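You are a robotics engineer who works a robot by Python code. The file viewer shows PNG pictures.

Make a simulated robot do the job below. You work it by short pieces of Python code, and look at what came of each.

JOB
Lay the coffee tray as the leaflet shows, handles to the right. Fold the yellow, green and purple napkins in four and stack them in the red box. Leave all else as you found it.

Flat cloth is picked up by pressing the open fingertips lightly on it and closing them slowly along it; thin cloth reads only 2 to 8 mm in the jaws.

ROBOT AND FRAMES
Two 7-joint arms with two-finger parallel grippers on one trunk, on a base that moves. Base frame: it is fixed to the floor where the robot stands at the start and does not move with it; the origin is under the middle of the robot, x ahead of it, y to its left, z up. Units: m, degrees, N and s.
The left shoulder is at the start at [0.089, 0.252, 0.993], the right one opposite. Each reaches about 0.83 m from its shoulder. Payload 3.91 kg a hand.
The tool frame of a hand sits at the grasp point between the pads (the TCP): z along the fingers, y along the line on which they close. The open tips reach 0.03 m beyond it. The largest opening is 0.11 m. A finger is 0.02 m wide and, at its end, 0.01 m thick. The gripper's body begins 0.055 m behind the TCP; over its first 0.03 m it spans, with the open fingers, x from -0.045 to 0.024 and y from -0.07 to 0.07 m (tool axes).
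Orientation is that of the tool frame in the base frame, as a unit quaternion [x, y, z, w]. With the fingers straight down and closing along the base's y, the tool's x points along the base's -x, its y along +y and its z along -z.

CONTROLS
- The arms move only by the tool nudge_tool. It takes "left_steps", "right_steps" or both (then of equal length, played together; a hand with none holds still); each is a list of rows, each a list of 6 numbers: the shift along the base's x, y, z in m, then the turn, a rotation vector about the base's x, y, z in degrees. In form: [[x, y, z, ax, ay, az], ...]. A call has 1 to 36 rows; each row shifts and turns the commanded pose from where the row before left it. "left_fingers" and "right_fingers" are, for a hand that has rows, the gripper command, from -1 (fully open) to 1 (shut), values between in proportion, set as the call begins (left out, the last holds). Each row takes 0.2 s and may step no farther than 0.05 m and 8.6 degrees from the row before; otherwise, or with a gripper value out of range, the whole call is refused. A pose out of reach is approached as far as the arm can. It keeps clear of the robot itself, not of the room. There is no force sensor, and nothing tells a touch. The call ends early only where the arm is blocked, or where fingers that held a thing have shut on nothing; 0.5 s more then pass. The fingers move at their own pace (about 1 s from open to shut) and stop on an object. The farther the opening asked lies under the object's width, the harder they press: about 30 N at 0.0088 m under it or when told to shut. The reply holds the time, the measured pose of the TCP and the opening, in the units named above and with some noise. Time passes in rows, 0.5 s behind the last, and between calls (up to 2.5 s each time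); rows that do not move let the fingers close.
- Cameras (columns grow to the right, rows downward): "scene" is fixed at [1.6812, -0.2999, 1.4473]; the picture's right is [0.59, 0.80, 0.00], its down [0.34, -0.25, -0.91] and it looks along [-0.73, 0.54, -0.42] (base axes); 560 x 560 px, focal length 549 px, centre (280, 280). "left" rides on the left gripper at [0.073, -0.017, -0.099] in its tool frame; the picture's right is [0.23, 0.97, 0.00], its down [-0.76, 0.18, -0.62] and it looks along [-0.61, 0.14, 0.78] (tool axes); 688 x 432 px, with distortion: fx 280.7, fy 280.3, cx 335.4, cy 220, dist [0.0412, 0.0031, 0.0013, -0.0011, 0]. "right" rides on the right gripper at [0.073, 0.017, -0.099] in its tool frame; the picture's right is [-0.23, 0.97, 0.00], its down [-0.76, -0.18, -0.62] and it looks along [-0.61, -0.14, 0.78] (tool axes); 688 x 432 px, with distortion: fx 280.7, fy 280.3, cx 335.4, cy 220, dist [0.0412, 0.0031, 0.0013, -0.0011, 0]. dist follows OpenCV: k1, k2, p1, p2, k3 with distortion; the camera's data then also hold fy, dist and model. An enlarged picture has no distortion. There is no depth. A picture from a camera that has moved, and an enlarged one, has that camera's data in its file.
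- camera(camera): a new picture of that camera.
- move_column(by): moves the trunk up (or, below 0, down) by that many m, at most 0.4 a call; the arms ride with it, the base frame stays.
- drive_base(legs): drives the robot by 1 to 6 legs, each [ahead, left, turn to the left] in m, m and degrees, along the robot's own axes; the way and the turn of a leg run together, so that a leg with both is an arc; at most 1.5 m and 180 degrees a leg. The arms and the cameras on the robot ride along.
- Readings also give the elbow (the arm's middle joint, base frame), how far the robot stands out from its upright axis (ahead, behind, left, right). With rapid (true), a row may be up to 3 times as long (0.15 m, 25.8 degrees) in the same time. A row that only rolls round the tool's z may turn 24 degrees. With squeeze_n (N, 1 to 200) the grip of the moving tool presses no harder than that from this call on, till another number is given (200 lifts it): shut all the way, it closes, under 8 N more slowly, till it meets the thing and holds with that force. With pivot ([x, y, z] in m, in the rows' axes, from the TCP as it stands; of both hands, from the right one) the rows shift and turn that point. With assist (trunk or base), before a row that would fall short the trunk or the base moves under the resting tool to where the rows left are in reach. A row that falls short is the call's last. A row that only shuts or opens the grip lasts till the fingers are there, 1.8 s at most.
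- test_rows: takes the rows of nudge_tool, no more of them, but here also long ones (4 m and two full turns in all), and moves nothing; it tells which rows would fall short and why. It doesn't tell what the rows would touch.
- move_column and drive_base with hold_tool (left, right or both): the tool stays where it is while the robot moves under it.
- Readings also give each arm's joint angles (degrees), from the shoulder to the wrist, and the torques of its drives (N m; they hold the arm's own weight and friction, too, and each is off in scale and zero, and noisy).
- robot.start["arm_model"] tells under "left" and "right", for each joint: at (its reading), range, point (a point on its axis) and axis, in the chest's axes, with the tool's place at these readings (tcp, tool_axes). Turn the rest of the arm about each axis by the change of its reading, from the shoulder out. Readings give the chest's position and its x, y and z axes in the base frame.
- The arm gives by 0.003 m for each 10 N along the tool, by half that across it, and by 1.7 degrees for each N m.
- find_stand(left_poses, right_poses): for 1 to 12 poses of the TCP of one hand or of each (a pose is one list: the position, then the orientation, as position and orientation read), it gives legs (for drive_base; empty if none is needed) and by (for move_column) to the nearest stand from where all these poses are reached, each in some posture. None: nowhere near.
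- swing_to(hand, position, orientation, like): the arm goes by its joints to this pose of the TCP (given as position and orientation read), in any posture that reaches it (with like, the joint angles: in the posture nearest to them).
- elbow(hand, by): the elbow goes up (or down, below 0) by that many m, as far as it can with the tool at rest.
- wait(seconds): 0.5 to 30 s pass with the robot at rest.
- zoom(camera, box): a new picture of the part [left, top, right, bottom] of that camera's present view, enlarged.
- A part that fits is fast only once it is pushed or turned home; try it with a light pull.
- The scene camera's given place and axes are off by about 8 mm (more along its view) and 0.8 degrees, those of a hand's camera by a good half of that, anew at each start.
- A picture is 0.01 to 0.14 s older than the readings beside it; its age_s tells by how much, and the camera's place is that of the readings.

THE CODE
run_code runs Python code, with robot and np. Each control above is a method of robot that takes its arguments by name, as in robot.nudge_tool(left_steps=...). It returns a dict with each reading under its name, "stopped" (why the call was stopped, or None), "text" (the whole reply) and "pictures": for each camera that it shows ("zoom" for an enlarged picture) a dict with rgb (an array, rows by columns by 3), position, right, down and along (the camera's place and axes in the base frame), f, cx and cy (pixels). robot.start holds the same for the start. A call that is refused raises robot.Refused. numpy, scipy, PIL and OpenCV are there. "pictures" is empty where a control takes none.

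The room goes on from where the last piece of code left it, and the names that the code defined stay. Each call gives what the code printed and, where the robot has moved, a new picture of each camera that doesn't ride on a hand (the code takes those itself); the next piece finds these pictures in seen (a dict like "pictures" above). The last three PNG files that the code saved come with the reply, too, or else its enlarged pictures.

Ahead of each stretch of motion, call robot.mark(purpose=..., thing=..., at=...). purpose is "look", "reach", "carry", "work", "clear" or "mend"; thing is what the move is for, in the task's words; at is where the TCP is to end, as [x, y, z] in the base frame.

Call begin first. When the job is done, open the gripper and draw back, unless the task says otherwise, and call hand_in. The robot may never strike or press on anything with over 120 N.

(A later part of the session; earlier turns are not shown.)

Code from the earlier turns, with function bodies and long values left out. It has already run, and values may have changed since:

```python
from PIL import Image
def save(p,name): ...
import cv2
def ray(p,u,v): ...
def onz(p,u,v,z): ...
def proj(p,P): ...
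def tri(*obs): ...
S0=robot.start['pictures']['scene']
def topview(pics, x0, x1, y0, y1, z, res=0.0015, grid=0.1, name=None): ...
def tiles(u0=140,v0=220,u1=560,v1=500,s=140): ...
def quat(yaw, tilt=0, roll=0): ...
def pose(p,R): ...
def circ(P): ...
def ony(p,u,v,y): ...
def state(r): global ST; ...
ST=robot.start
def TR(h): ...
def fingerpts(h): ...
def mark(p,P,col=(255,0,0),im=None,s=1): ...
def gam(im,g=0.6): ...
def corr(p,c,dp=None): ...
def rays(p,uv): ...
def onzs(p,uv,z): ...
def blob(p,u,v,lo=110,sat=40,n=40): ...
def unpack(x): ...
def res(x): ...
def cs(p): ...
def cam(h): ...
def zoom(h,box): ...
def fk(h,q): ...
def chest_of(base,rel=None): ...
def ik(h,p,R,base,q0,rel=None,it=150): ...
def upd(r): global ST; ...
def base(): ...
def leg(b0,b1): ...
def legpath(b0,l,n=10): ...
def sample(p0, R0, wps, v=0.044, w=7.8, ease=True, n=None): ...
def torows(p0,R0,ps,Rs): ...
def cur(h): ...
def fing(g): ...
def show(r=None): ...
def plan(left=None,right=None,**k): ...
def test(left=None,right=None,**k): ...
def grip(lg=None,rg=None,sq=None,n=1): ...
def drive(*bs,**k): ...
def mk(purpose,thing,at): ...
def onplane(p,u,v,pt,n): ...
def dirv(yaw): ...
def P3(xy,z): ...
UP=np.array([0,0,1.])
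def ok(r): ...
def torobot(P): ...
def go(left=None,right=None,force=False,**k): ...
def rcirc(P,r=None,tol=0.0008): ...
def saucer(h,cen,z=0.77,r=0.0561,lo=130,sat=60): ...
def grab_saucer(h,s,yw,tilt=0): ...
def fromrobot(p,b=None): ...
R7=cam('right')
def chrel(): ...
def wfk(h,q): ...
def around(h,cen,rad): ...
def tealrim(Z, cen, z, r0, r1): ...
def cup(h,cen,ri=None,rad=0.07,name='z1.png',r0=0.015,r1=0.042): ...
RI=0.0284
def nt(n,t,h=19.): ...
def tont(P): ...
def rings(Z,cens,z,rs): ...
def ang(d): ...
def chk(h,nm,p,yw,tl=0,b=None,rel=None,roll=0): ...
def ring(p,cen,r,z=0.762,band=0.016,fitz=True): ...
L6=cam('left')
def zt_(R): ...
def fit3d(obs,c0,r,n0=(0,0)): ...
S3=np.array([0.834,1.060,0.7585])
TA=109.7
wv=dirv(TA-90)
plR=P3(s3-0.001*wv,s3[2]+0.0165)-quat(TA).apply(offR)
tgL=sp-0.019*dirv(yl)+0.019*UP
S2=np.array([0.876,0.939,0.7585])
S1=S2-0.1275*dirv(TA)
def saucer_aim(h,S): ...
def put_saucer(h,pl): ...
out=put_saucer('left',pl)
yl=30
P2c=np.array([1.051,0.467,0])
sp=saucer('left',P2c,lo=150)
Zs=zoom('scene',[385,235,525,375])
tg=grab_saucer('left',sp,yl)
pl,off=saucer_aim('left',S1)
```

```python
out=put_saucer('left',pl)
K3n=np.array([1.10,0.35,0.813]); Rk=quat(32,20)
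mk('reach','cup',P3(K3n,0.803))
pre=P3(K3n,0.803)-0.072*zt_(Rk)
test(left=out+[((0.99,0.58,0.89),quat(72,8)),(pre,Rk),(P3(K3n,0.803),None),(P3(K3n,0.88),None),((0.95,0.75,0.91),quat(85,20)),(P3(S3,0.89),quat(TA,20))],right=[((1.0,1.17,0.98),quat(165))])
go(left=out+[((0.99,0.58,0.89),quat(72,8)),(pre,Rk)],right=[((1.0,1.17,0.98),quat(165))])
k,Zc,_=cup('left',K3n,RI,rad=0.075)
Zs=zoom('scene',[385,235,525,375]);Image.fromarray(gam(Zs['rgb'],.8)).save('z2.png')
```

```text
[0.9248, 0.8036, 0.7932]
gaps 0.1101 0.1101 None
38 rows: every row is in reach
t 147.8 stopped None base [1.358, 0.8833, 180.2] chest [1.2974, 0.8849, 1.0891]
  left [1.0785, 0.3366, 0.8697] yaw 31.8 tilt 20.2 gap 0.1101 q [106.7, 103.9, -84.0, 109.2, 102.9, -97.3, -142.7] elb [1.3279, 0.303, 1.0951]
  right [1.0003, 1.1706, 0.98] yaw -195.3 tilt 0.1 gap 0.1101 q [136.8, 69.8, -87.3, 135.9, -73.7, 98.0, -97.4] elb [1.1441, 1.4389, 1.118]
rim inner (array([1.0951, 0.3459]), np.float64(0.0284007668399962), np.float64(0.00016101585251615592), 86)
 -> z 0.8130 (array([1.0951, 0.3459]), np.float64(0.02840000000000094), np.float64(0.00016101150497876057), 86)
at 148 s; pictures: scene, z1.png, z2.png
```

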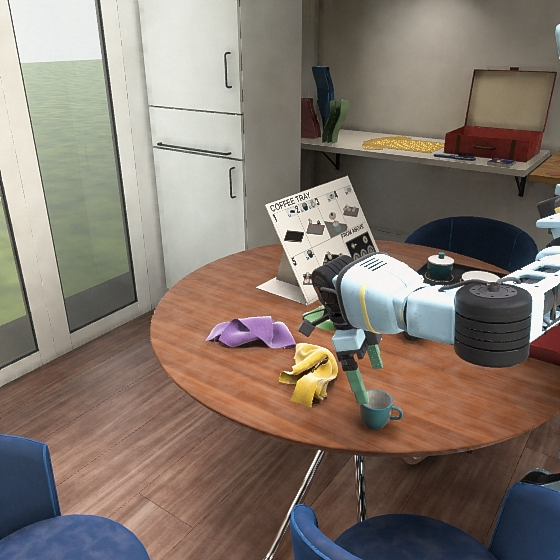

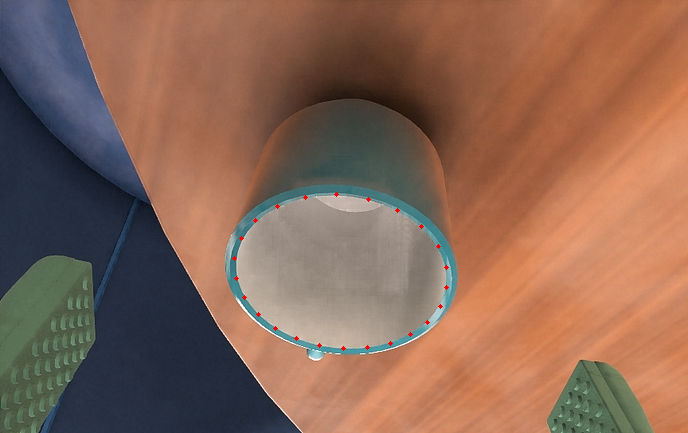

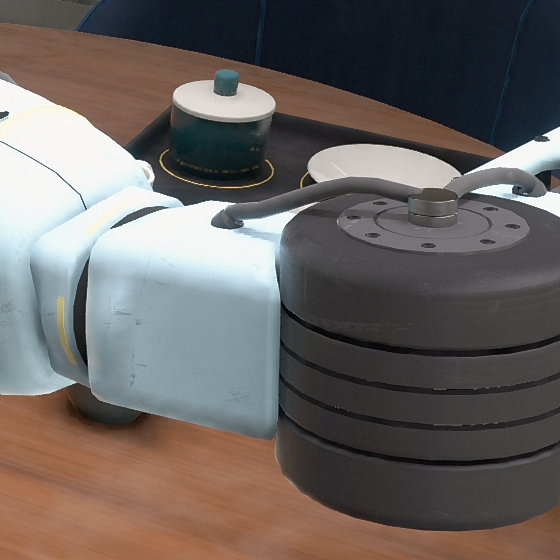

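```python
hd=ang(onz(Zc,315,355,0.803)-k); print(hd)
Rk=quat(hd,20); tg=k-0.0105*UP
go(left=[(tg-0.035*zt_(Rk),Rk,0.03),(tg,None,0.018)],lg=0.085,quiet=True)
grip(lg=0.0); assert 0.058<ST['left_finger_gap']<0.066
mk('carry','cup',P3(S3,0.812))
go(left=[(tg+0.06*UP+np.array([-0.008,0.005,0]),None,0.03),((0.97,0.70,0.905),quat(80,20)),((0.87,0.97,0.895),quat(103,20)),(P3(S3,0.865),quat(TA,20))])
La=cam('left'); save(La,'l.png')
Ra=cam('right'); save(Ra,'r.png')
```

```text
31.46476698237601
gaps 0.0627 0.1101 None
t 155.0 stopped None base [1.358, 0.8832, 180.2] chest [1.2975, 0.8846, 1.0902]
  left [0.834, 1.0606, 0.8642] yaw -250.3 tilt 20.1 gap 0.0627 q [114.6, -7.6, -87.8, 69.1, 80.3, -70.6, 6.9] elb [0.9561, 0.707, 1.0441]
  right [1.0003, 1.1703, 0.9798] yaw -194.9 tilt 0.0 gap 0.1101 q [136.5, 69.8, -87.3, 136.0, -73.9, 98.0, -97.8] elb [1.1441, 1.439, 1.1191]
at 155 s; pictures: scene, l.png, r.png
```

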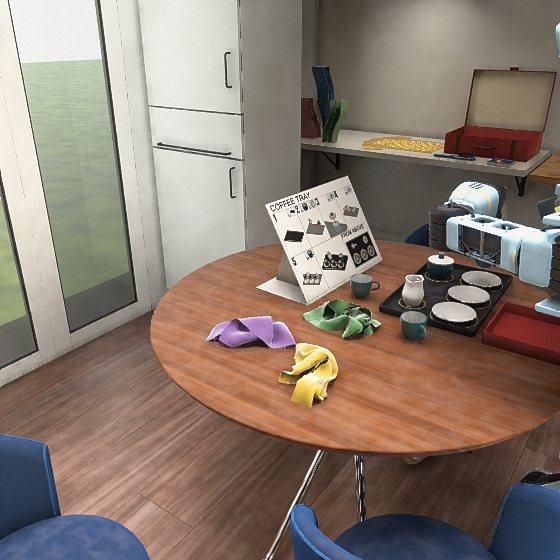

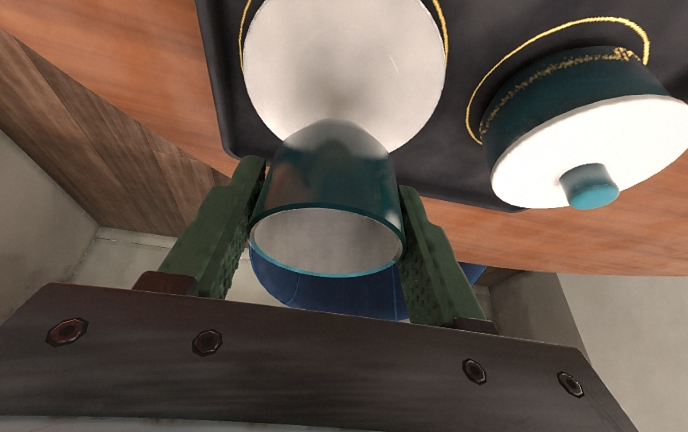

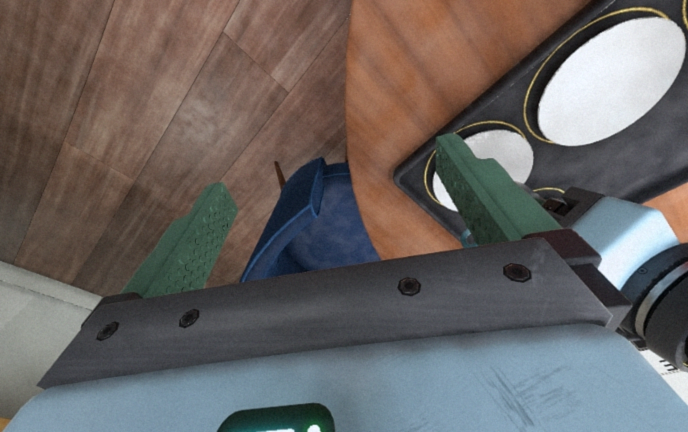

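```python
def cup_aim(h,S,R):
    p_=cam(h)
    uv=proj(p_,P3(S,0.775)-0.025*dirv(TA))[0]; uv[1]=max(uv[1],8)
    c=blob(p_,uv[0],uv[1],110,45,200); f=rcirc(onzs(p_,c,0.775),0.0561,tol=.0006); o=p_['position']; z=o[2]-(o[2]-0.775)*0.0561/f[1]
    f2=rcirc(onzs(p_,c,z),0.0561,tol=.0006); print('saucer',z,f2)
    p,R0_=TR(h); k,_,_=cup(h,p+0.0105*UP,RI,rad=0.05,name='z2.png'); off=R0_.inv().apply(k-p); print('off',k-p)
    im=p_['rgb'].copy(); mark(p_,[P3(f2[0],z)+0.0561*dirv(a) for a in range(0,360,15)],im=im); Image.fromarray(im).save('l.png')
    return P3(f2[0],z),k-p
s,d=cup_aim('left',S3,None)
assert np.linalg.norm(s[:2]-S3[:2])<0.008 and abs(s[2]-0.775)<0.005 and np.linalg.norm(d-0.0105*UP)<0.005
pl=P3(s,s[2]-0.010+0.0485)-P3(d,0); print(pl)
go(left=[(pl+0.014*UP,None,0.02),(pl,None,0.006)],quiet=True); print(ST['left_position'])
La=cam('left')
mk('clear','cup',pl+0.08*UP)
grip(lg=0.078)
Lb=cam('left')
Image.fromarray(np.vstack([La['rgb'],Lb['rgb']])).save('l.png')
```

```text
saucer 0.7733522431561599 (array([0.8333, 1.0618]), np.float64(0.05609431725449564), np.float64(0.00020719676003984585), 141)
rim inner (array([0.8354, 1.0591]), np.float64(0.027939348111642004), np.float64(0.00023742583220559606), 73)
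 -> z 0.8739 (array([0.8346, 1.0606]), np.float64(0.028400000000008023), np.float64(0.00024134040664423417), 73)
off [ 0.0006 -0.      0.0097]
[0.8327 1.0619 0.8119]
[0.8321, 1.0622, 0.8111]
gaps 0.0778 0.1101 None
at 157 s; pictures: scene, z2.png, l.png
```

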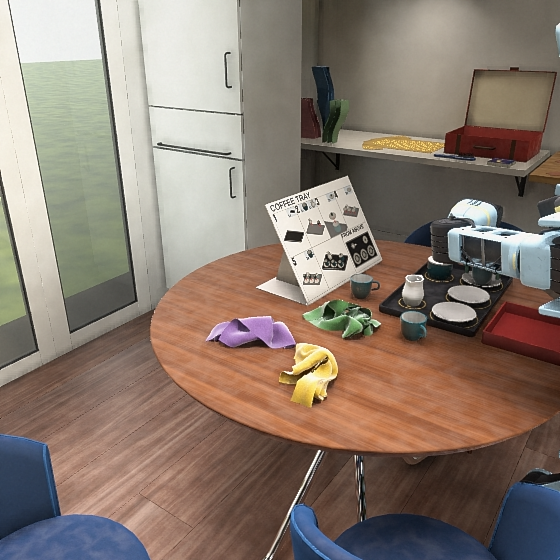

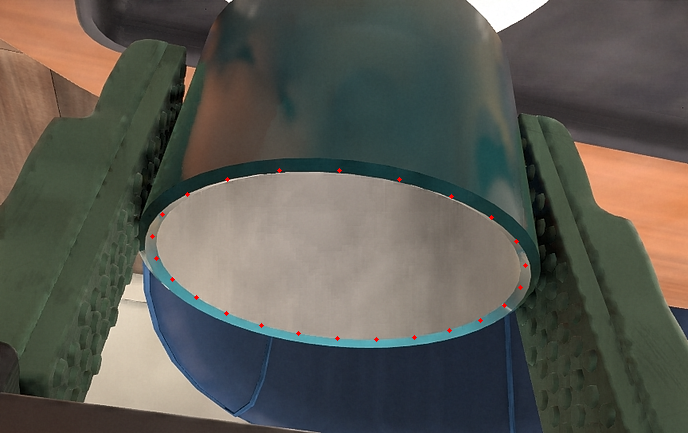

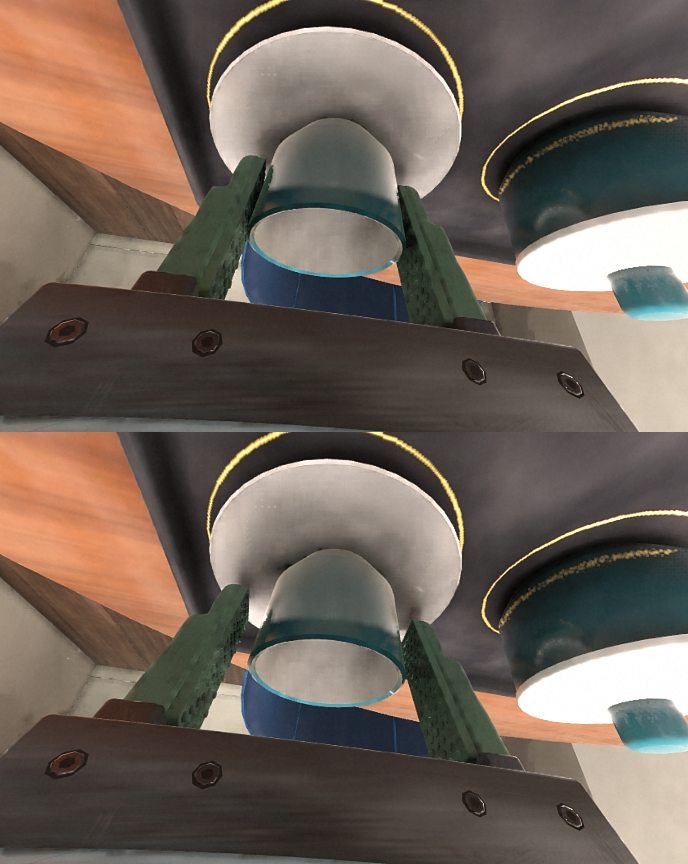

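```python
K2=np.array([0.677,0.715,0.813])
mk('reach','cup',P3(K2,0.803))
Rt=quat(TA,20)
go(left=[(pl-0.07*zt_(Rt),None,0.03),((0.79,0.85,0.915),quat(85,10)),(P3(K2,0.872),quat(54))],lg=0.085)
k,Zc,_=cup('left',K2,RI,rad=0.075)
Zs=zoom('scene',[425,245,515,335]);Image.fromarray(gam(Zs['rgb'],.8)).save('z2.png')
```

```text
t 160.2 stopped None base [1.3579, 0.8833, 180.2] chest [1.2975, 0.885, 1.0889]
  left [0.6767, 0.7149, 0.8717] yaw 54.0 tilt 0.3 gap 0.0848 q [118.7, 15.4, -87.6, 48.0, 87.3, -89.5, -93.4] elb [0.9509, 0.5742, 1.0649]
  right [1.0004, 1.1705, 0.98] yaw -194.9 tilt 0.1 gap 0.1101 q [136.8, 69.8, -87.2, 135.9, -73.7, 98.1, -97.8] elb [1.1441, 1.4389, 1.1181]
rim inner (array([0.6704, 0.7199]), np.float64(0.028068040050803565), np.float64(0.00010404351481449163), 87)
 -> z 0.8113 (array([0.6707, 0.7207]), np.float64(0.028399999999998253), np.float64(0.00010527403464520941), 87)
at 160 s; pictures: scene, z1.png, z2.png
```

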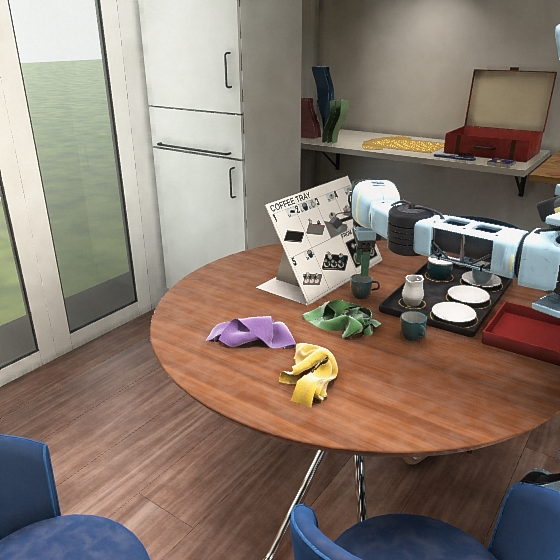

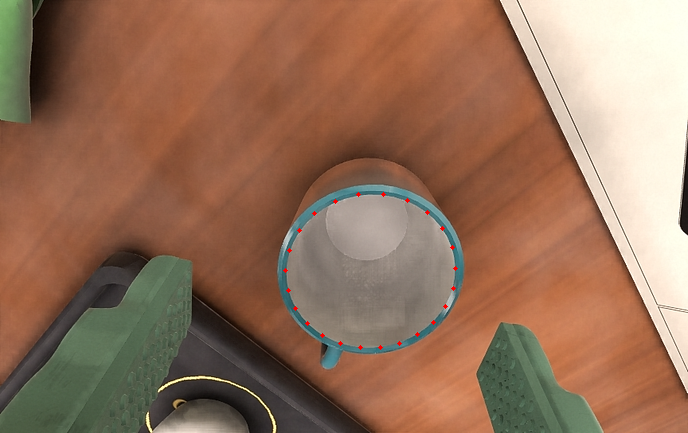

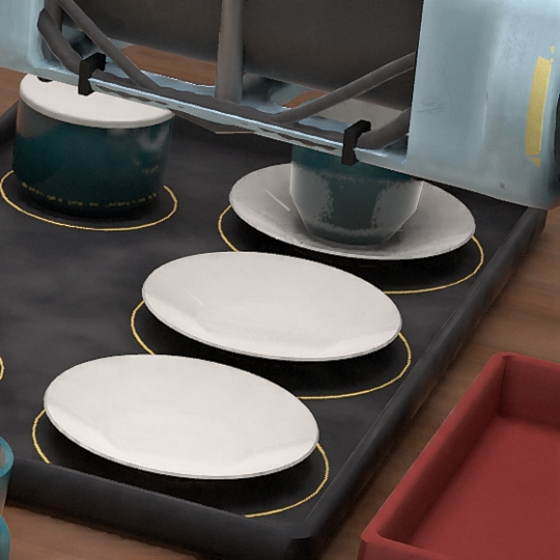

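```python
hd=ang(onz(Zc,328,363,0.80)-k); print(hd)
Rk=quat(hd); tg=k-0.0105*UP
go(left=[(tg+0.04*UP,Rk,0.03),(tg,None,0.018)],lg=0.08,quiet=True)
grip(lg=0.0); assert 0.058<ST['left_finger_gap']<0.066
mk('carry','cup',P3(S2,0.812))
go(left=[(tg+0.06*UP+np.array([0.006,0.003,0]),None,0.03),((0.73,0.77,0.91),quat(68)),((0.85,0.90,0.905),quat(102)),(P3(S2,0.865),quat(TA))])
s,d=cup_aim('left',S2,None)
```

```text
46.73605672016581
gaps 0.0627 0.1101 None
t 165.5 stopped None base [1.3579, 0.8832, 180.2] chest [1.2974, 0.8851, 1.0891]
  left [0.8756, 0.9395, 0.8646] yaw -250.3 tilt 0.0 gap 0.0627 q [118.7, 4.2, -91.1, 86.4, 87.5, -88.6, 12.1] elb [0.9459, 0.639, 1.0629]
  right [1.0003, 1.1705, 0.98] yaw -194.9 tilt 0.1 gap 0.1101 q [136.7, 69.8, -87.2, 135.9, -73.7, 98.1, -97.8] elb [1.1438, 1.4389, 1.1179]
saucer 0.7731132337588267 (array([0.8752, 0.9419]), np.float64(0.056099999999989714), np.float64(0.00021880210098480936), 128)
rim inner (array([0.8766, 0.9392]), np.float64(0.028069725244929095), np.float64(0.00020184529340744526), 52)
 -> z 0.8742 (array([0.8761, 0.94  ]), np.float64(0.028384619122926363), np.float64(0.00017997968029156695), 51)
off [0.0005 0.0005 0.0096]
at 165 s; pictures: scene, z2.png, l.png
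```

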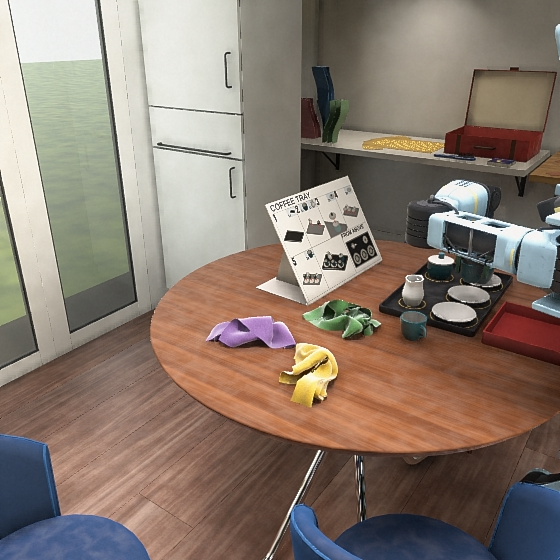

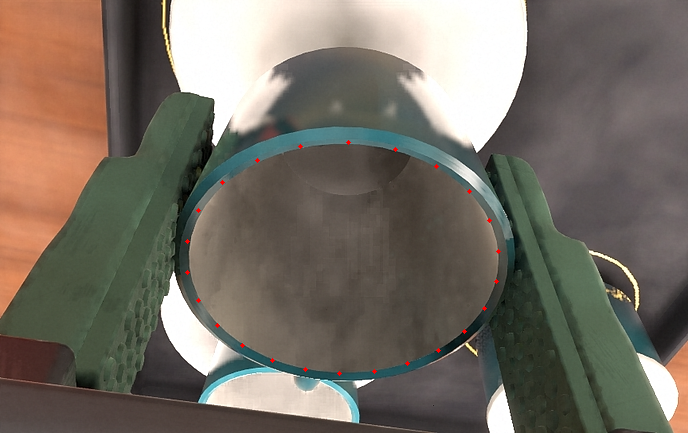

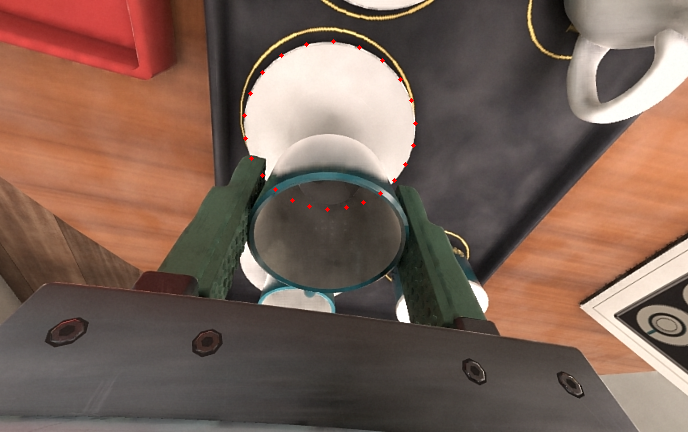

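```python
def put_cup(s,d):
    pl=P3(s,s[2]-0.010+0.0485)-P3(d,0)
    go(left=[(pl+0.014*UP,None,0.02),(pl,None,0.006)],quiet=True); print(ST['left_position'])
    mk('clear','cup',pl+0.08*UP)
    grip(lg=0.078); return pl
pl=put_cup(s,d)
K1=np.array([0.918,0.655,0.813])
mk('reach','cup',P3(K1,0.803))
go(left=[(pl+0.07*UP,None,0.03)],quiet=True)
La=cam('left'); save(La,'l.png')
go(left=[((0.90,0.78,0.895),quat(50)),(P3(K1,0.872),quat(-7))],lg=0.085)
k,Zc,_=cup('left',K1,RI,rad=0.075)
```

```text
[0.8738, 0.9417, 0.8117]
gaps 0.0778 0.1101 None
t 172.5 stopped None base [1.3579, 0.8833, 180.2] chest [1.2974, 0.8845, 1.0882]
  left [0.9173, 0.6545, 0.8715] yaw -6.8 tilt 0.3 gap 0.0848 q [118.5, 54.3, -89.8, 121.9, 87.7, -88.8, -119.1] elb [1.061, 0.381, 1.0679]
  right [1.0004, 1.1705, 0.98] yaw -194.9 tilt 0.1 gap 0.1101 q [136.8, 69.8, -87.1, 135.9, -73.6, 98.2, -97.8] elb [1.1438, 1.4389, 1.1179]
rim inner (array([0.9146, 0.6604]), np.float64(0.02829828622873677), np.float64(0.00011357600058435037), 86)
 -> z 0.8125 (array([0.9149, 0.6604]), np.float64(0.028400000000017796), np.float64(0.00011398423178435024), 86)
at 173 s; pictures: scene, l.png, z1.png
```

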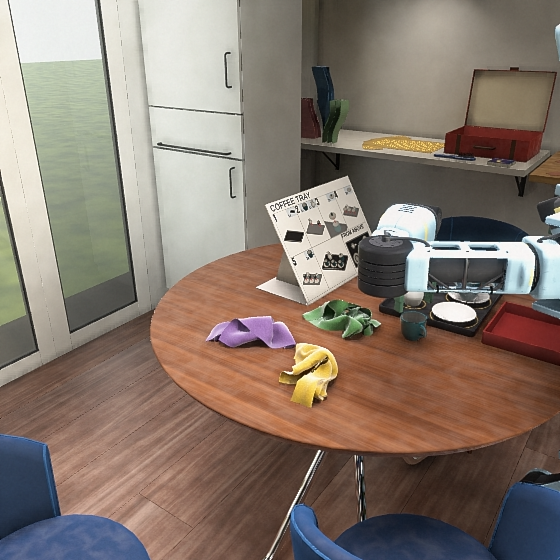

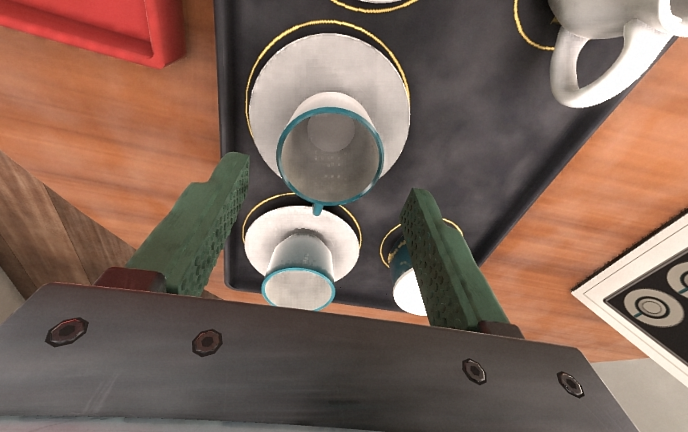

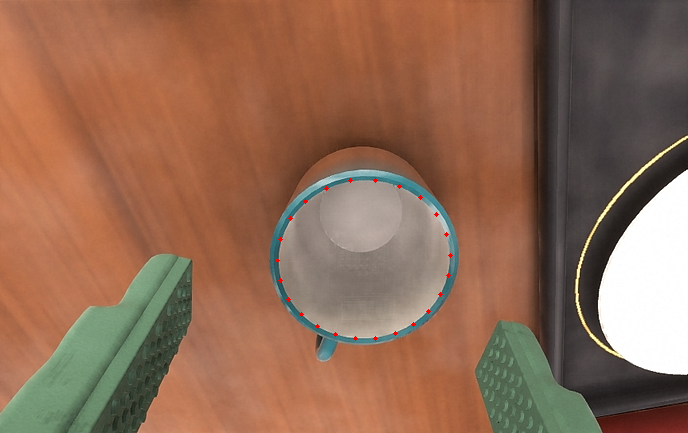

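```python
hd=ang(onz(Zc,323,356,0.801)-k); print(hd)
Rk=quat(hd); tg=k-0.0105*UP
go(left=[(tg+0.04*UP,Rk,0.03),(tg,None,0.018)],lg=0.08,quiet=True)
grip(lg=0.0); assert 0.058<ST['left_finger_gap']<0.066
S1=np.array([0.9185,0.8215,0.7585])
mk('carry','cup',P3(S1,0.812))
go(left=[(tg+0.05*UP,quat(hd+8),0.03),((0.925,0.73,0.875),quat(60)),(P3(S1,0.865),quat(TA))])
s,d=cup_aim('left',S1,None)
```

```text
-13.322810779306836
gaps 0.0627 0.1101 None
t 179.0 stopped None base [1.3579, 0.8833, 180.2] chest [1.2976, 0.8849, 1.0905]
  left [0.9174, 0.8214, 0.8642] yaw -250.0 tilt 0.4 gap 0.0627 q [115.7, 25.5, -88.5, 111.9, 84.8, -91.1, 16.3] elb [0.968, 0.5169, 1.0508]
  right [1.0003, 1.1705, 0.9799] yaw -194.9 tilt 0.0 gap 0.1101 q [136.5, 69.8, -87.4, 136.0, -74.0, 97.9, -97.8] elb [1.144, 1.439, 1.119]
saucer 0.773255748957173 (array([0.9185, 0.8212]), np.float64(0.056100000000003564), np.float64(0.0002006496676508885), 134)
rim inner (array([0.9183, 0.8216]), np.float64(0.02819589032347107), np.float64(0.00021181808194395014), 51)
 -> z 0.8741 (array([0.9181, 0.8221]), np.float64(0.028400000000004116), np.float64(0.00021335143023311454), 51)
off [0.0007 0.0007 0.0099]
at 179 s; pictures: scene, z2.png, l.png
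```

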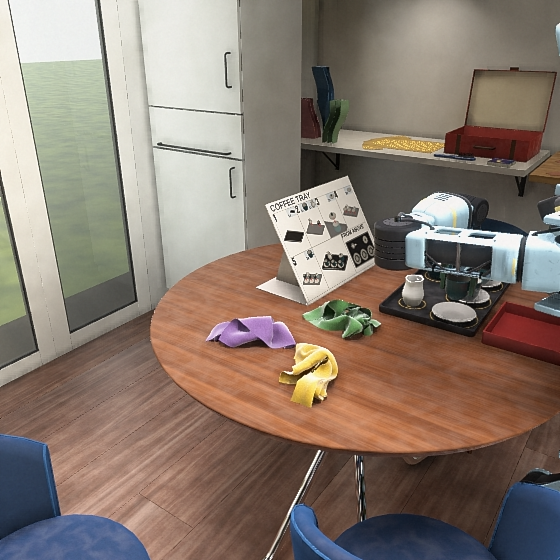

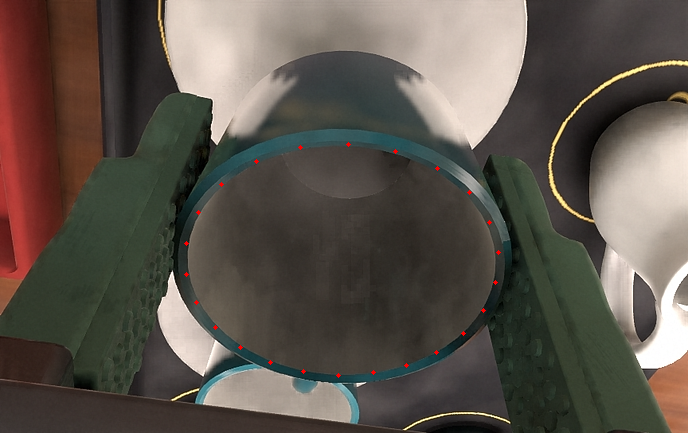

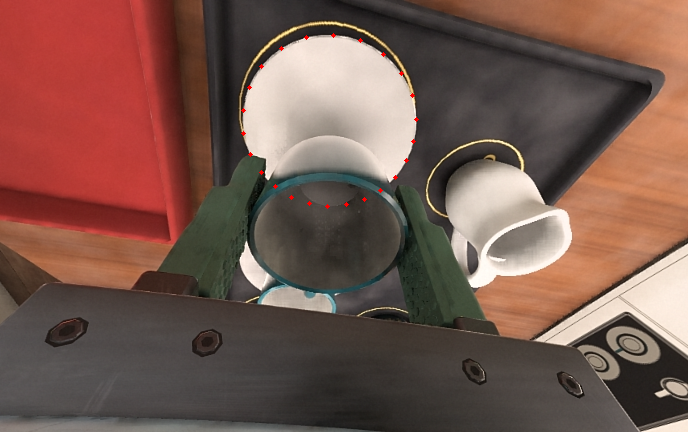

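```python
pl=put_cup(s,d)
go(left=[(pl+0.085*UP,None,0.03)],quiet=True)
La=cam('left')
mk('reach','yellow napkin',(0.95,0.30,0.79))
go(left=[((0.93,0.65,0.93),quat(150)),((0.92,0.38,0.93),quat(215))],lg=0.05)
LY=cam('left'); Image.fromarray(np.vstack([La['rgb'],LY['rgb']])).save('l.png')
Zs=zoom('scene',[380,230,520,370]);Image.fromarray(gam(Zs['rgb'],.8)).save('z2.png')
```

```text
[0.9168, 0.8201, 0.8116]
gaps 0.0778 0.1101 None
t 185.9 stopped None base [1.3579, 0.8833, 180.2] chest [1.2978, 0.8849, 1.0903]
  left [0.9188, 0.38, 0.9294] yaw -145.1 tilt 0.3 gap 0.0498 q [116.9, 84.0, -78.7, 103.6, 91.5, -97.3, 54.7] elb [1.215, 0.3049, 1.0812]
  right [1.0003, 1.1706, 0.9799] yaw -194.9 tilt 0.0 gap 0.1101 q [136.5, 69.8, -87.3, 136.0, -74.0, 97.9, -97.8] elb [1.1441, 1.439, 1.1189]
at 186 s; pictures: scene, l.png, z2.png
```

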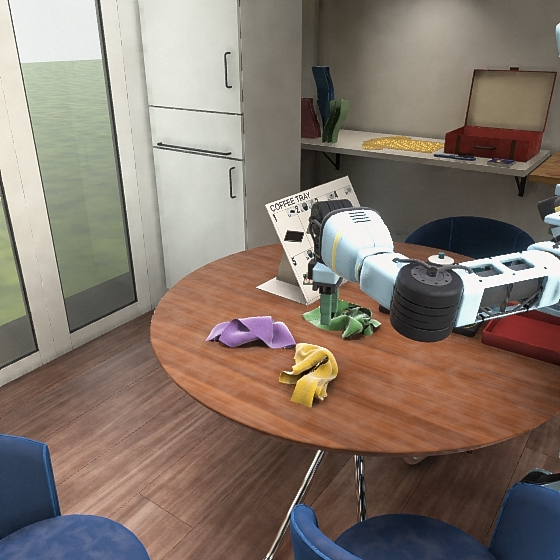

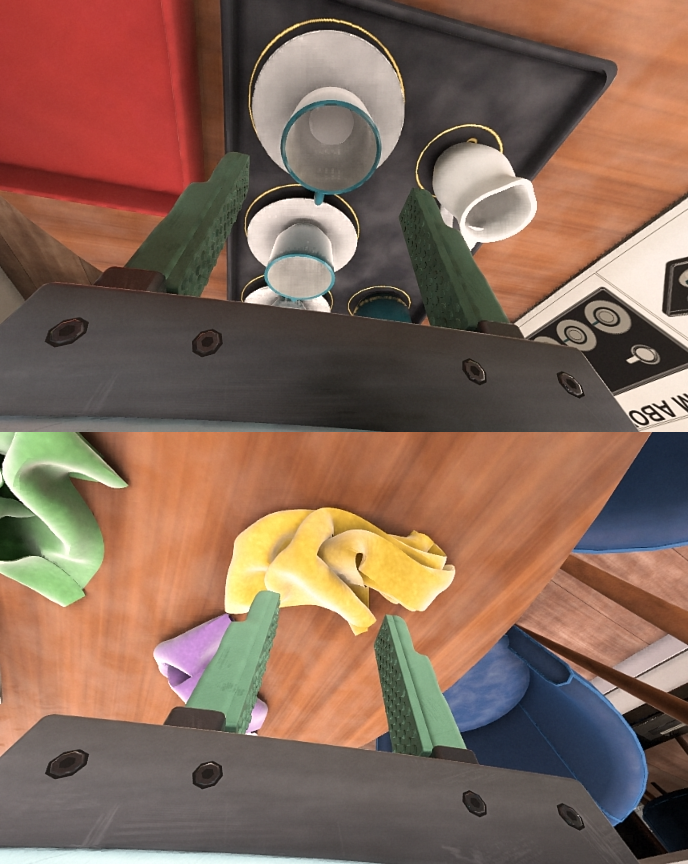

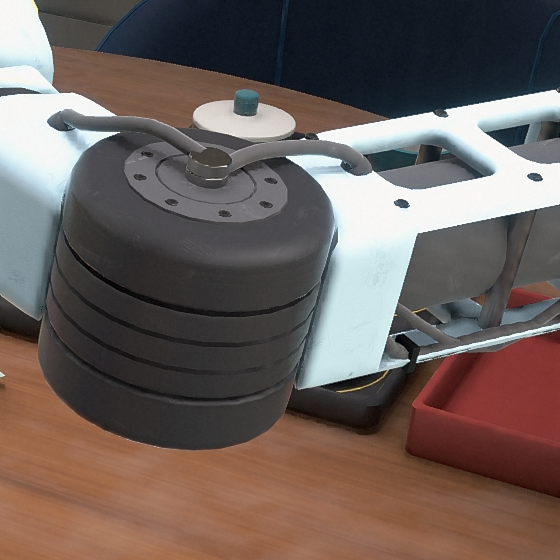

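```python
ZYa=zoom('left',[210,60,470,220]); ZYb=zoom('scene',[270,335,345,410]); ZYc=zoom('left',[320,80,465,215])
def up(im,s): return cv2.resize(im,None,fx=s,fy=s,interpolation=cv2.INTER_CUBIC)
Image.fromarray(up(ZYa['rgb'],1.6)).save('z1.png');Image.fromarray(up(ZYb['rgb'],1.6)).save('z2.png');Image.fromarray(up(ZYc['rgb'],1.6)).save('z3.png')
```

```text
at 186 s; pictures: z1.png, z2.png, z3.png
```

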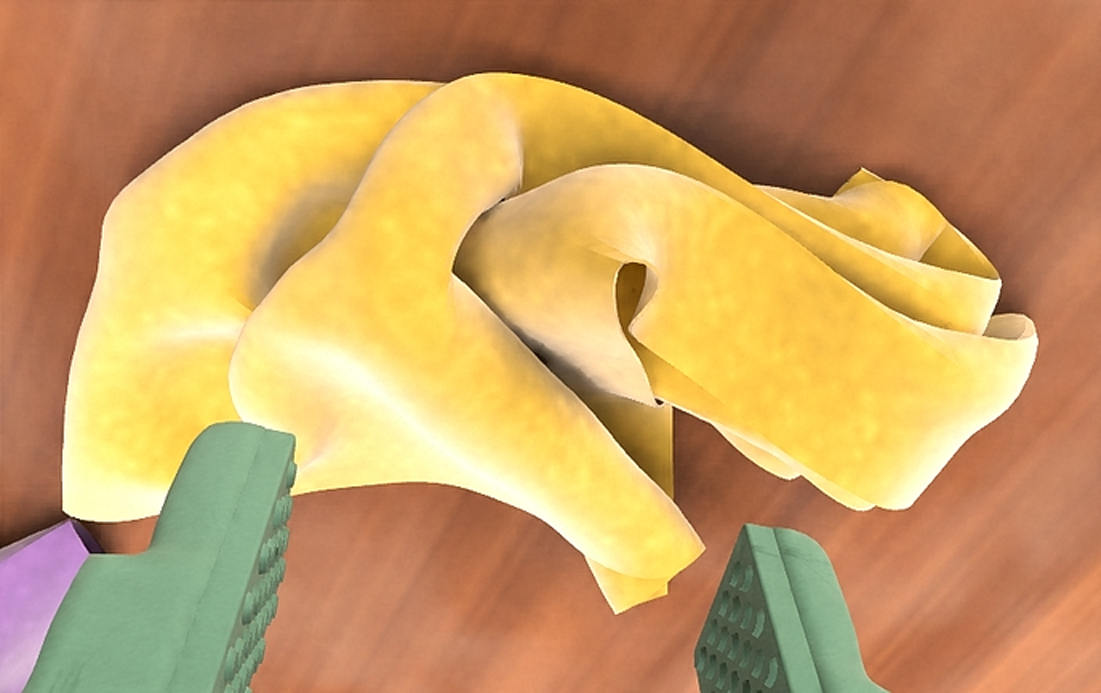

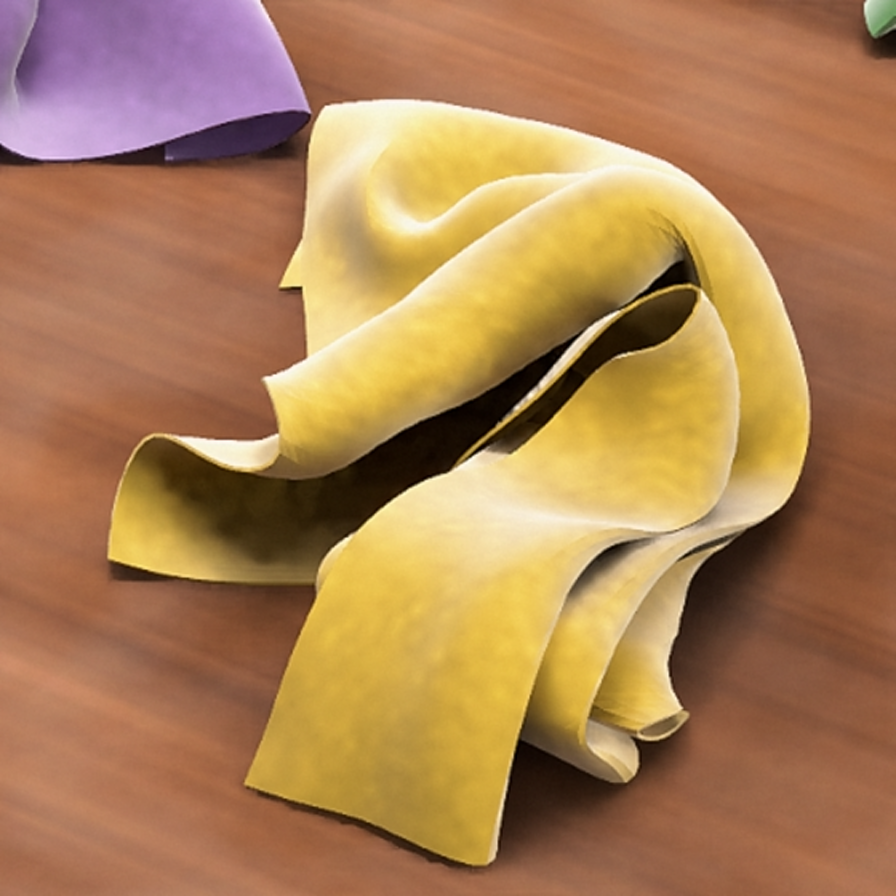

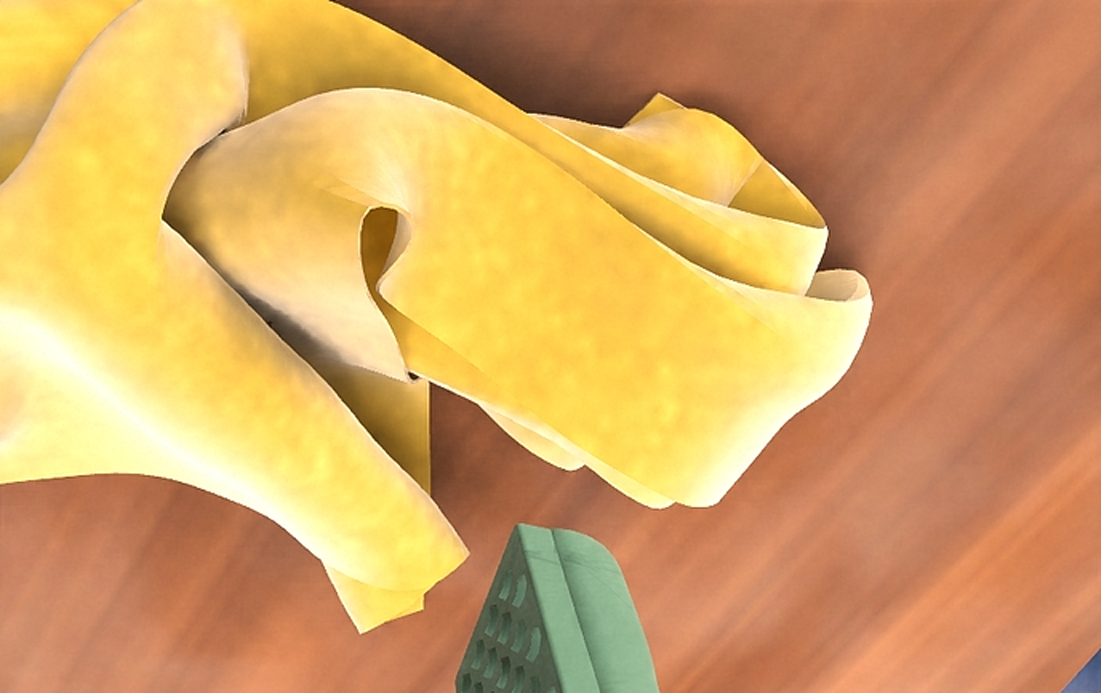

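```python
for nm,s_,hs in [('A',(246,785),[(715,500),(670,507),(575,470)]),('A2',(490,865),[(870,290),(825,230)]),('B',(109,560),[(425,610),(360,632),(468,553)]),('B2',(150,435),[(360,632),(425,610)]),('B3',(265,378),[(468,553),(360,632)]),('loop',(695,288),[(380,210),(163,218)]),('D',(688,715),[(660,95)]),('E',(630,775),[(825,230),(870,290)])]:
    for h_ in hs:
        X,e_=tri((ZYb,s_[0]/1.6,s_[1]/1.6),(ZYc,h_[0]/1.6,h_[1]/1.6)); print(nm,h_,X,round(e_[0],4))
Image.fromarray(np.vstack([up(R7['rgb'][120:270,60:310],4),up(L6['rgb'][35:185,300:550+50][:,:250],4)])).save('z1.png')
Image.fromarray(up(L6['rgb'][35:195,300:600],3.5)).save('z2.png')
```

```text
A (715, 500) [0.9403 0.2597 0.7591] 0.0003
A (670, 507) [0.9335 0.263  0.7548] 0.0021
A (575, 470) [0.9202 0.2745 0.7407] 0.0008
A2 (870, 290) [0.9842 0.2789 0.76  ] 0.0006
A2 (825, 230) [0.9808 0.2871 0.7521] 0.005
B (425, 610) [0.8784 0.2781 0.7614] 0.002
B (360, 632) [0.8662 0.2829 0.7558] 0.0022
B (468, 553) [0.8878 0.2783 0.7617] 0.009
B2 (360, 632) [0.8711 0.2928 0.7781] 0.0021
B2 (425, 610) [0.8824 0.2883 0.7832] 0.006
B3 (468, 553) [0.9004 0.3016 0.7991] 0.007
B3 (360, 632) [0.8823 0.3058 0.7947] 0.0026
loop (380, 210) [0.9341 0.3675 0.8137] 0.0024
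loop (163, 218) [0.9087 0.3857 0.7955] 0.0013
D (660, 95) [0.9733 0.3337 0.7599] 0.0018
E (825, 230) [0.986  0.3031 0.7706] 0.0032
E (870, 290) [0.9892 0.2954 0.7781] 0.0072
at 186 s; pictures: z1.png, z2.png
```

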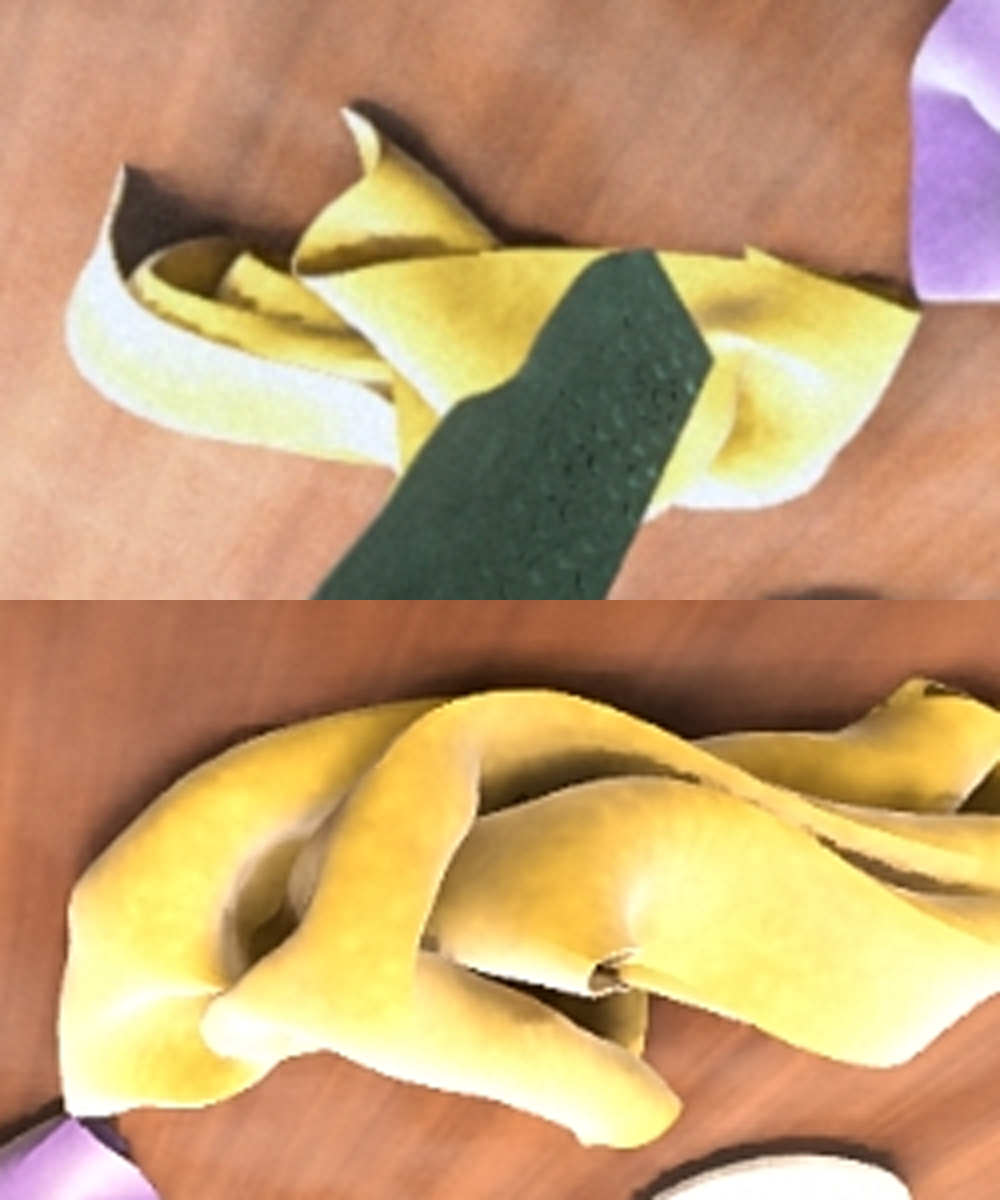

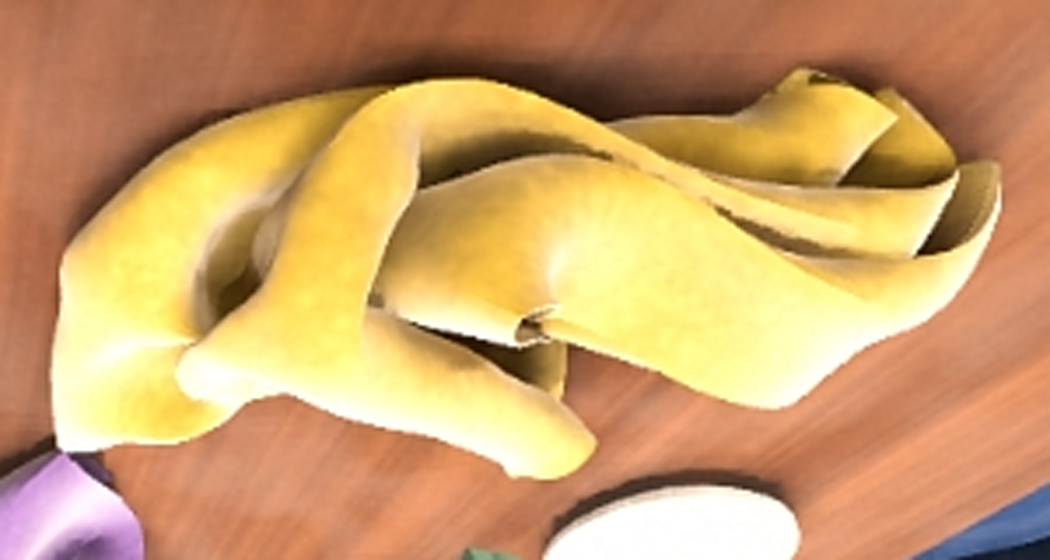

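```python
Zch=zoom('scene',[440,430,560,560]); Image.fromarray(gam(Zch['rgb'],.7)).save('z1.png'); print(Zch['rgb'].shape)
Sc=cs(S0)
print([onz(Sc,u,v,z).round(3) for u,v,z in[(512,485,.614),(522,484,.614),(490,545,.44),(293,507,.614),(440,518,.44),(480,530,.44)]])
bb=np.array([1.358,0.883,180.2])
for lat in (0.12,0.15,0.18):
    P=onplane(Sc,522,482,fromrobot((0,lat,0),bb),dirv(bb[2]+90)); print(lat,P,torobot(P))
print(onz(LY,570,125,0.44),onz(LY,688,110,0.44))
```

```text
(560, 560, 3)
[array([1.273, 0.568, 0.614]), array([1.284, 0.587, 0.614]), array([1.261, 0.557, 0.44 ]), array([1.055, 0.179, 0.614]), array([1.15 , 0.528, 0.44 ]), array([1.224, 0.573, 0.44 ])]
0.12 [1.2055 0.7625 0.4543] [0.1528 0.1203 0.4543]
0.15 [1.2187 0.7325 0.4823] [0.1397 0.1503 0.4823]
0.18 [1.2319 0.7026 0.5104] [0.1267 0.1803 0.5104]
[ 1.1827 -0.0489  0.44  ] [ 1.3469 -0.1673  0.44  ]
at 186 s; pictures: z1.png
```

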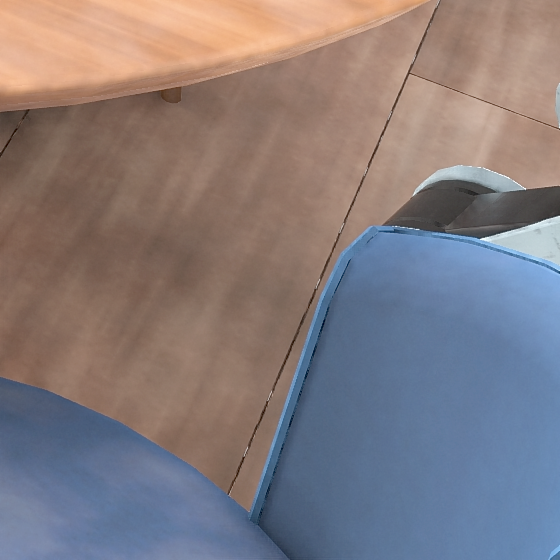

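```python
Bc=np.array([0.877,0.286,0.76])
mk('reach','yellow napkin',P3(Bc,0.786))
go(left=[(P3(Bc,0.855),quat(215))],lg=0.036)
LB=cam('left'); ZB1=around('left',P3(Bc,0.775),0.06); ZB2=zoom('scene',[270,355,320,405])
Image.fromarray(np.vstack([LB['rgb'],ZB1['rgb']])).save('l.png'); Image.fromarray(mark(ZB2,fingerpts('left'))).save('z1.png')
```

```text
t 187.2 stopped None base [1.3579, 0.8833, 180.2] chest [1.2978, 0.8849, 1.0901]
  left [0.8767, 0.2856, 0.8545] yaw -145.1 tilt 0.2 gap 0.0358 q [114.0, 78.1, -87.4, 78.4, 89.4, -85.6, 35.3] elb [1.1819, 0.314, 1.069]
  right [1.0003, 1.1705, 0.98] yaw -194.9 tilt 0.1 gap 0.1101 q [136.6, 69.8, -87.3, 136.0, -73.9, 97.9, -97.8] elb [1.1441, 1.439, 1.1189]
at 187 s; pictures: scene, l.png, z1.png
```

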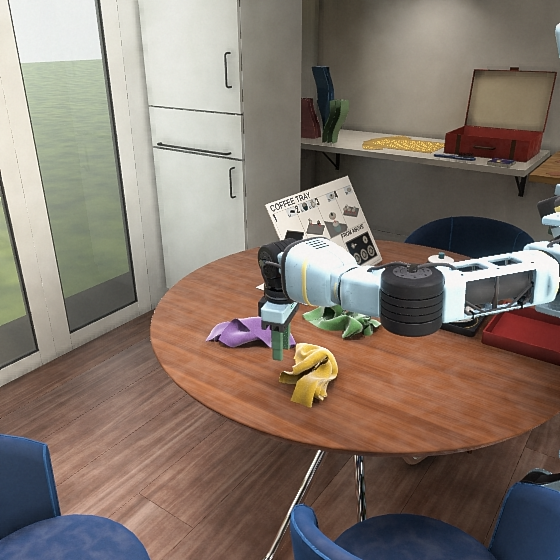

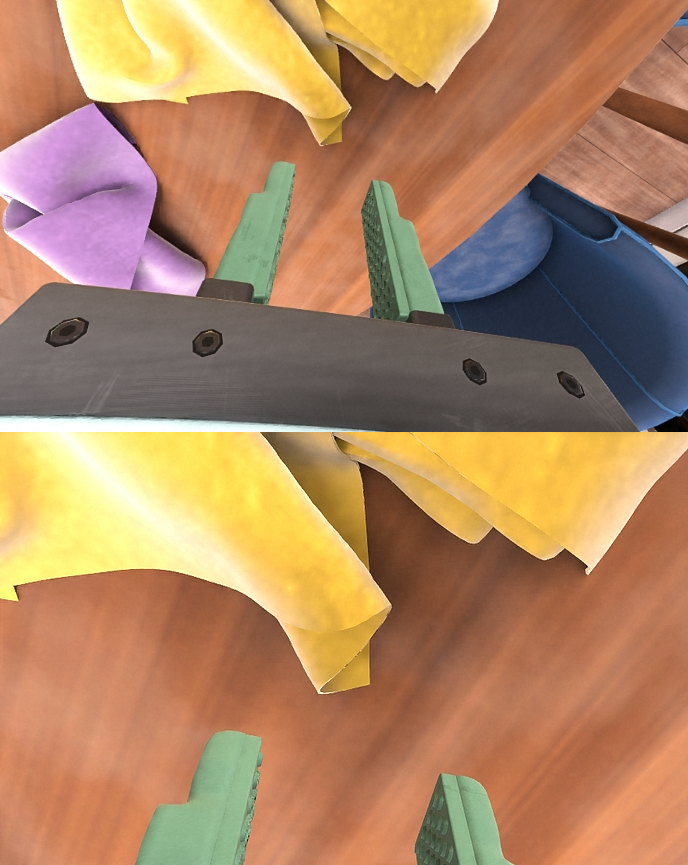

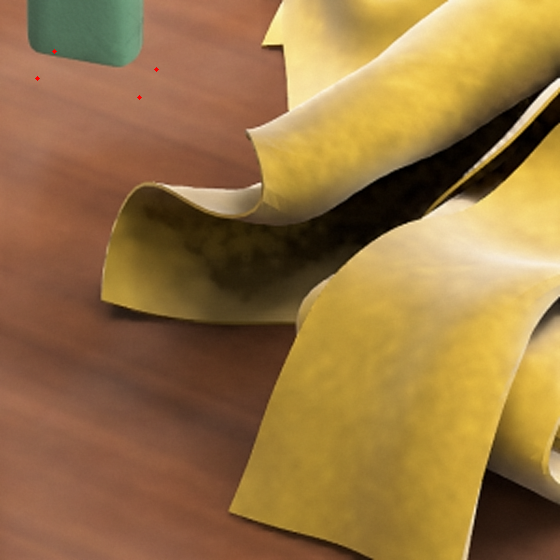

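```python
for nm,a,b,c in [('B',(425,610),(370,253),(101,300)),('B2',(360,632),(320,261),(145,185)),('curl',(468,553),(390,173),(262,205)),('B3',(325,562),(285,195),(247,131)),('A',(715,500),(589,141),(230,513))]:
    print(nm,tri((ZYc,a[0]/1.6,a[1]/1.6),(ZB1,*b)),tri((ZB2,*c),(ZB1,*b)))
print(onz(ZB1,370,253,0.756),onz(ZB1,370,150,0.756),onz(ZB1,362,30,0.756))
```

```text
B (array([0.8793, 0.278 , 0.7588]), [0.00011115337275975217, 0.000111153372759787]) (array([0.8785, 0.2779, 0.7622]), [0.001882675859697606, 0.0018826758596976404])
B2 (array([0.87  , 0.2895, 0.7699]), [0.00020814687352068844, 0.00020814687352058]) (array([0.8727, 0.2918, 0.7802]), [0.001058361304142099, 0.0010583613041420896])
curl (array([0.9025, 0.2983, 0.7847]), [2.9095569040780684e-05, 2.9095569040821274e-05]) (array([0.902 , 0.2983, 0.7888]), [0.0015644713156773137, 0.0015644713156772812])
B3 (array([0.8772, 0.3095, 0.7737]), [0.0001414961770360841, 0.00014149617703617295]) (array([0.8805, 0.3111, 0.7889]), [0.001596619238376305, 0.0015966192383762554])
A (array([0.9416, 0.2675, 0.7714]), [0.0002459368827936903, 0.00024593688279373653]) (array([0.9418, 0.2607, 0.7585]), [0.0016092595906057284, 0.0016092595906055766])
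[0.8784 0.2771 0.756 ] [0.8979 0.2991 0.756 ] [0.9149 0.3213 0.756 ]
at 187 s; pictures: none, as the robot has not moved
```

```python
tg=np.array([0.8795,0.2875,0.7845])
go(left=[(tg+0.035*UP,quat(228),0.03),(tg,None,0.015)],lg=0.04,quiet=True)
La=cam('left')
grip(lg=0.0)
Lb=cam('left')
mk('work','yellow napkin',(1.05,0.50,1.12))
go(left=[(tg+np.array([0.02,0.02,0.10]),None,0.025)])
Lc=cam('left')
Image.fromarray(np.vstack([La['rgb'][:300],Lb['rgb'][:300],Lc['rgb'][:300]])).save('l.png')
Zs=zoom('scene',[250,290,370,410]);save(Zs,'z1.png')
```

```text
gaps 0.0018 0.1101 None
t 191.2 stopped None base [1.3579, 0.8833, 180.2] chest [1.2978, 0.8849, 1.0901]
  left [0.8987, 0.3078, 0.8844] yaw -131.7 tilt 0.3 gap 0.0018 q [112.8, 82.4, -81.4, 88.2, 88.8, -90.5, 54.1] elb [1.207, 0.3069, 1.074]
  right [1.0003, 1.1705, 0.9799] yaw -194.9 tilt 0.0 gap 0.1101 q [136.5, 69.8, -87.3, 136.0, -73.9, 97.9, -97.8] elb [1.1441, 1.439, 1.1189]
at 191 s; pictures: scene, l.png, z1.png
```

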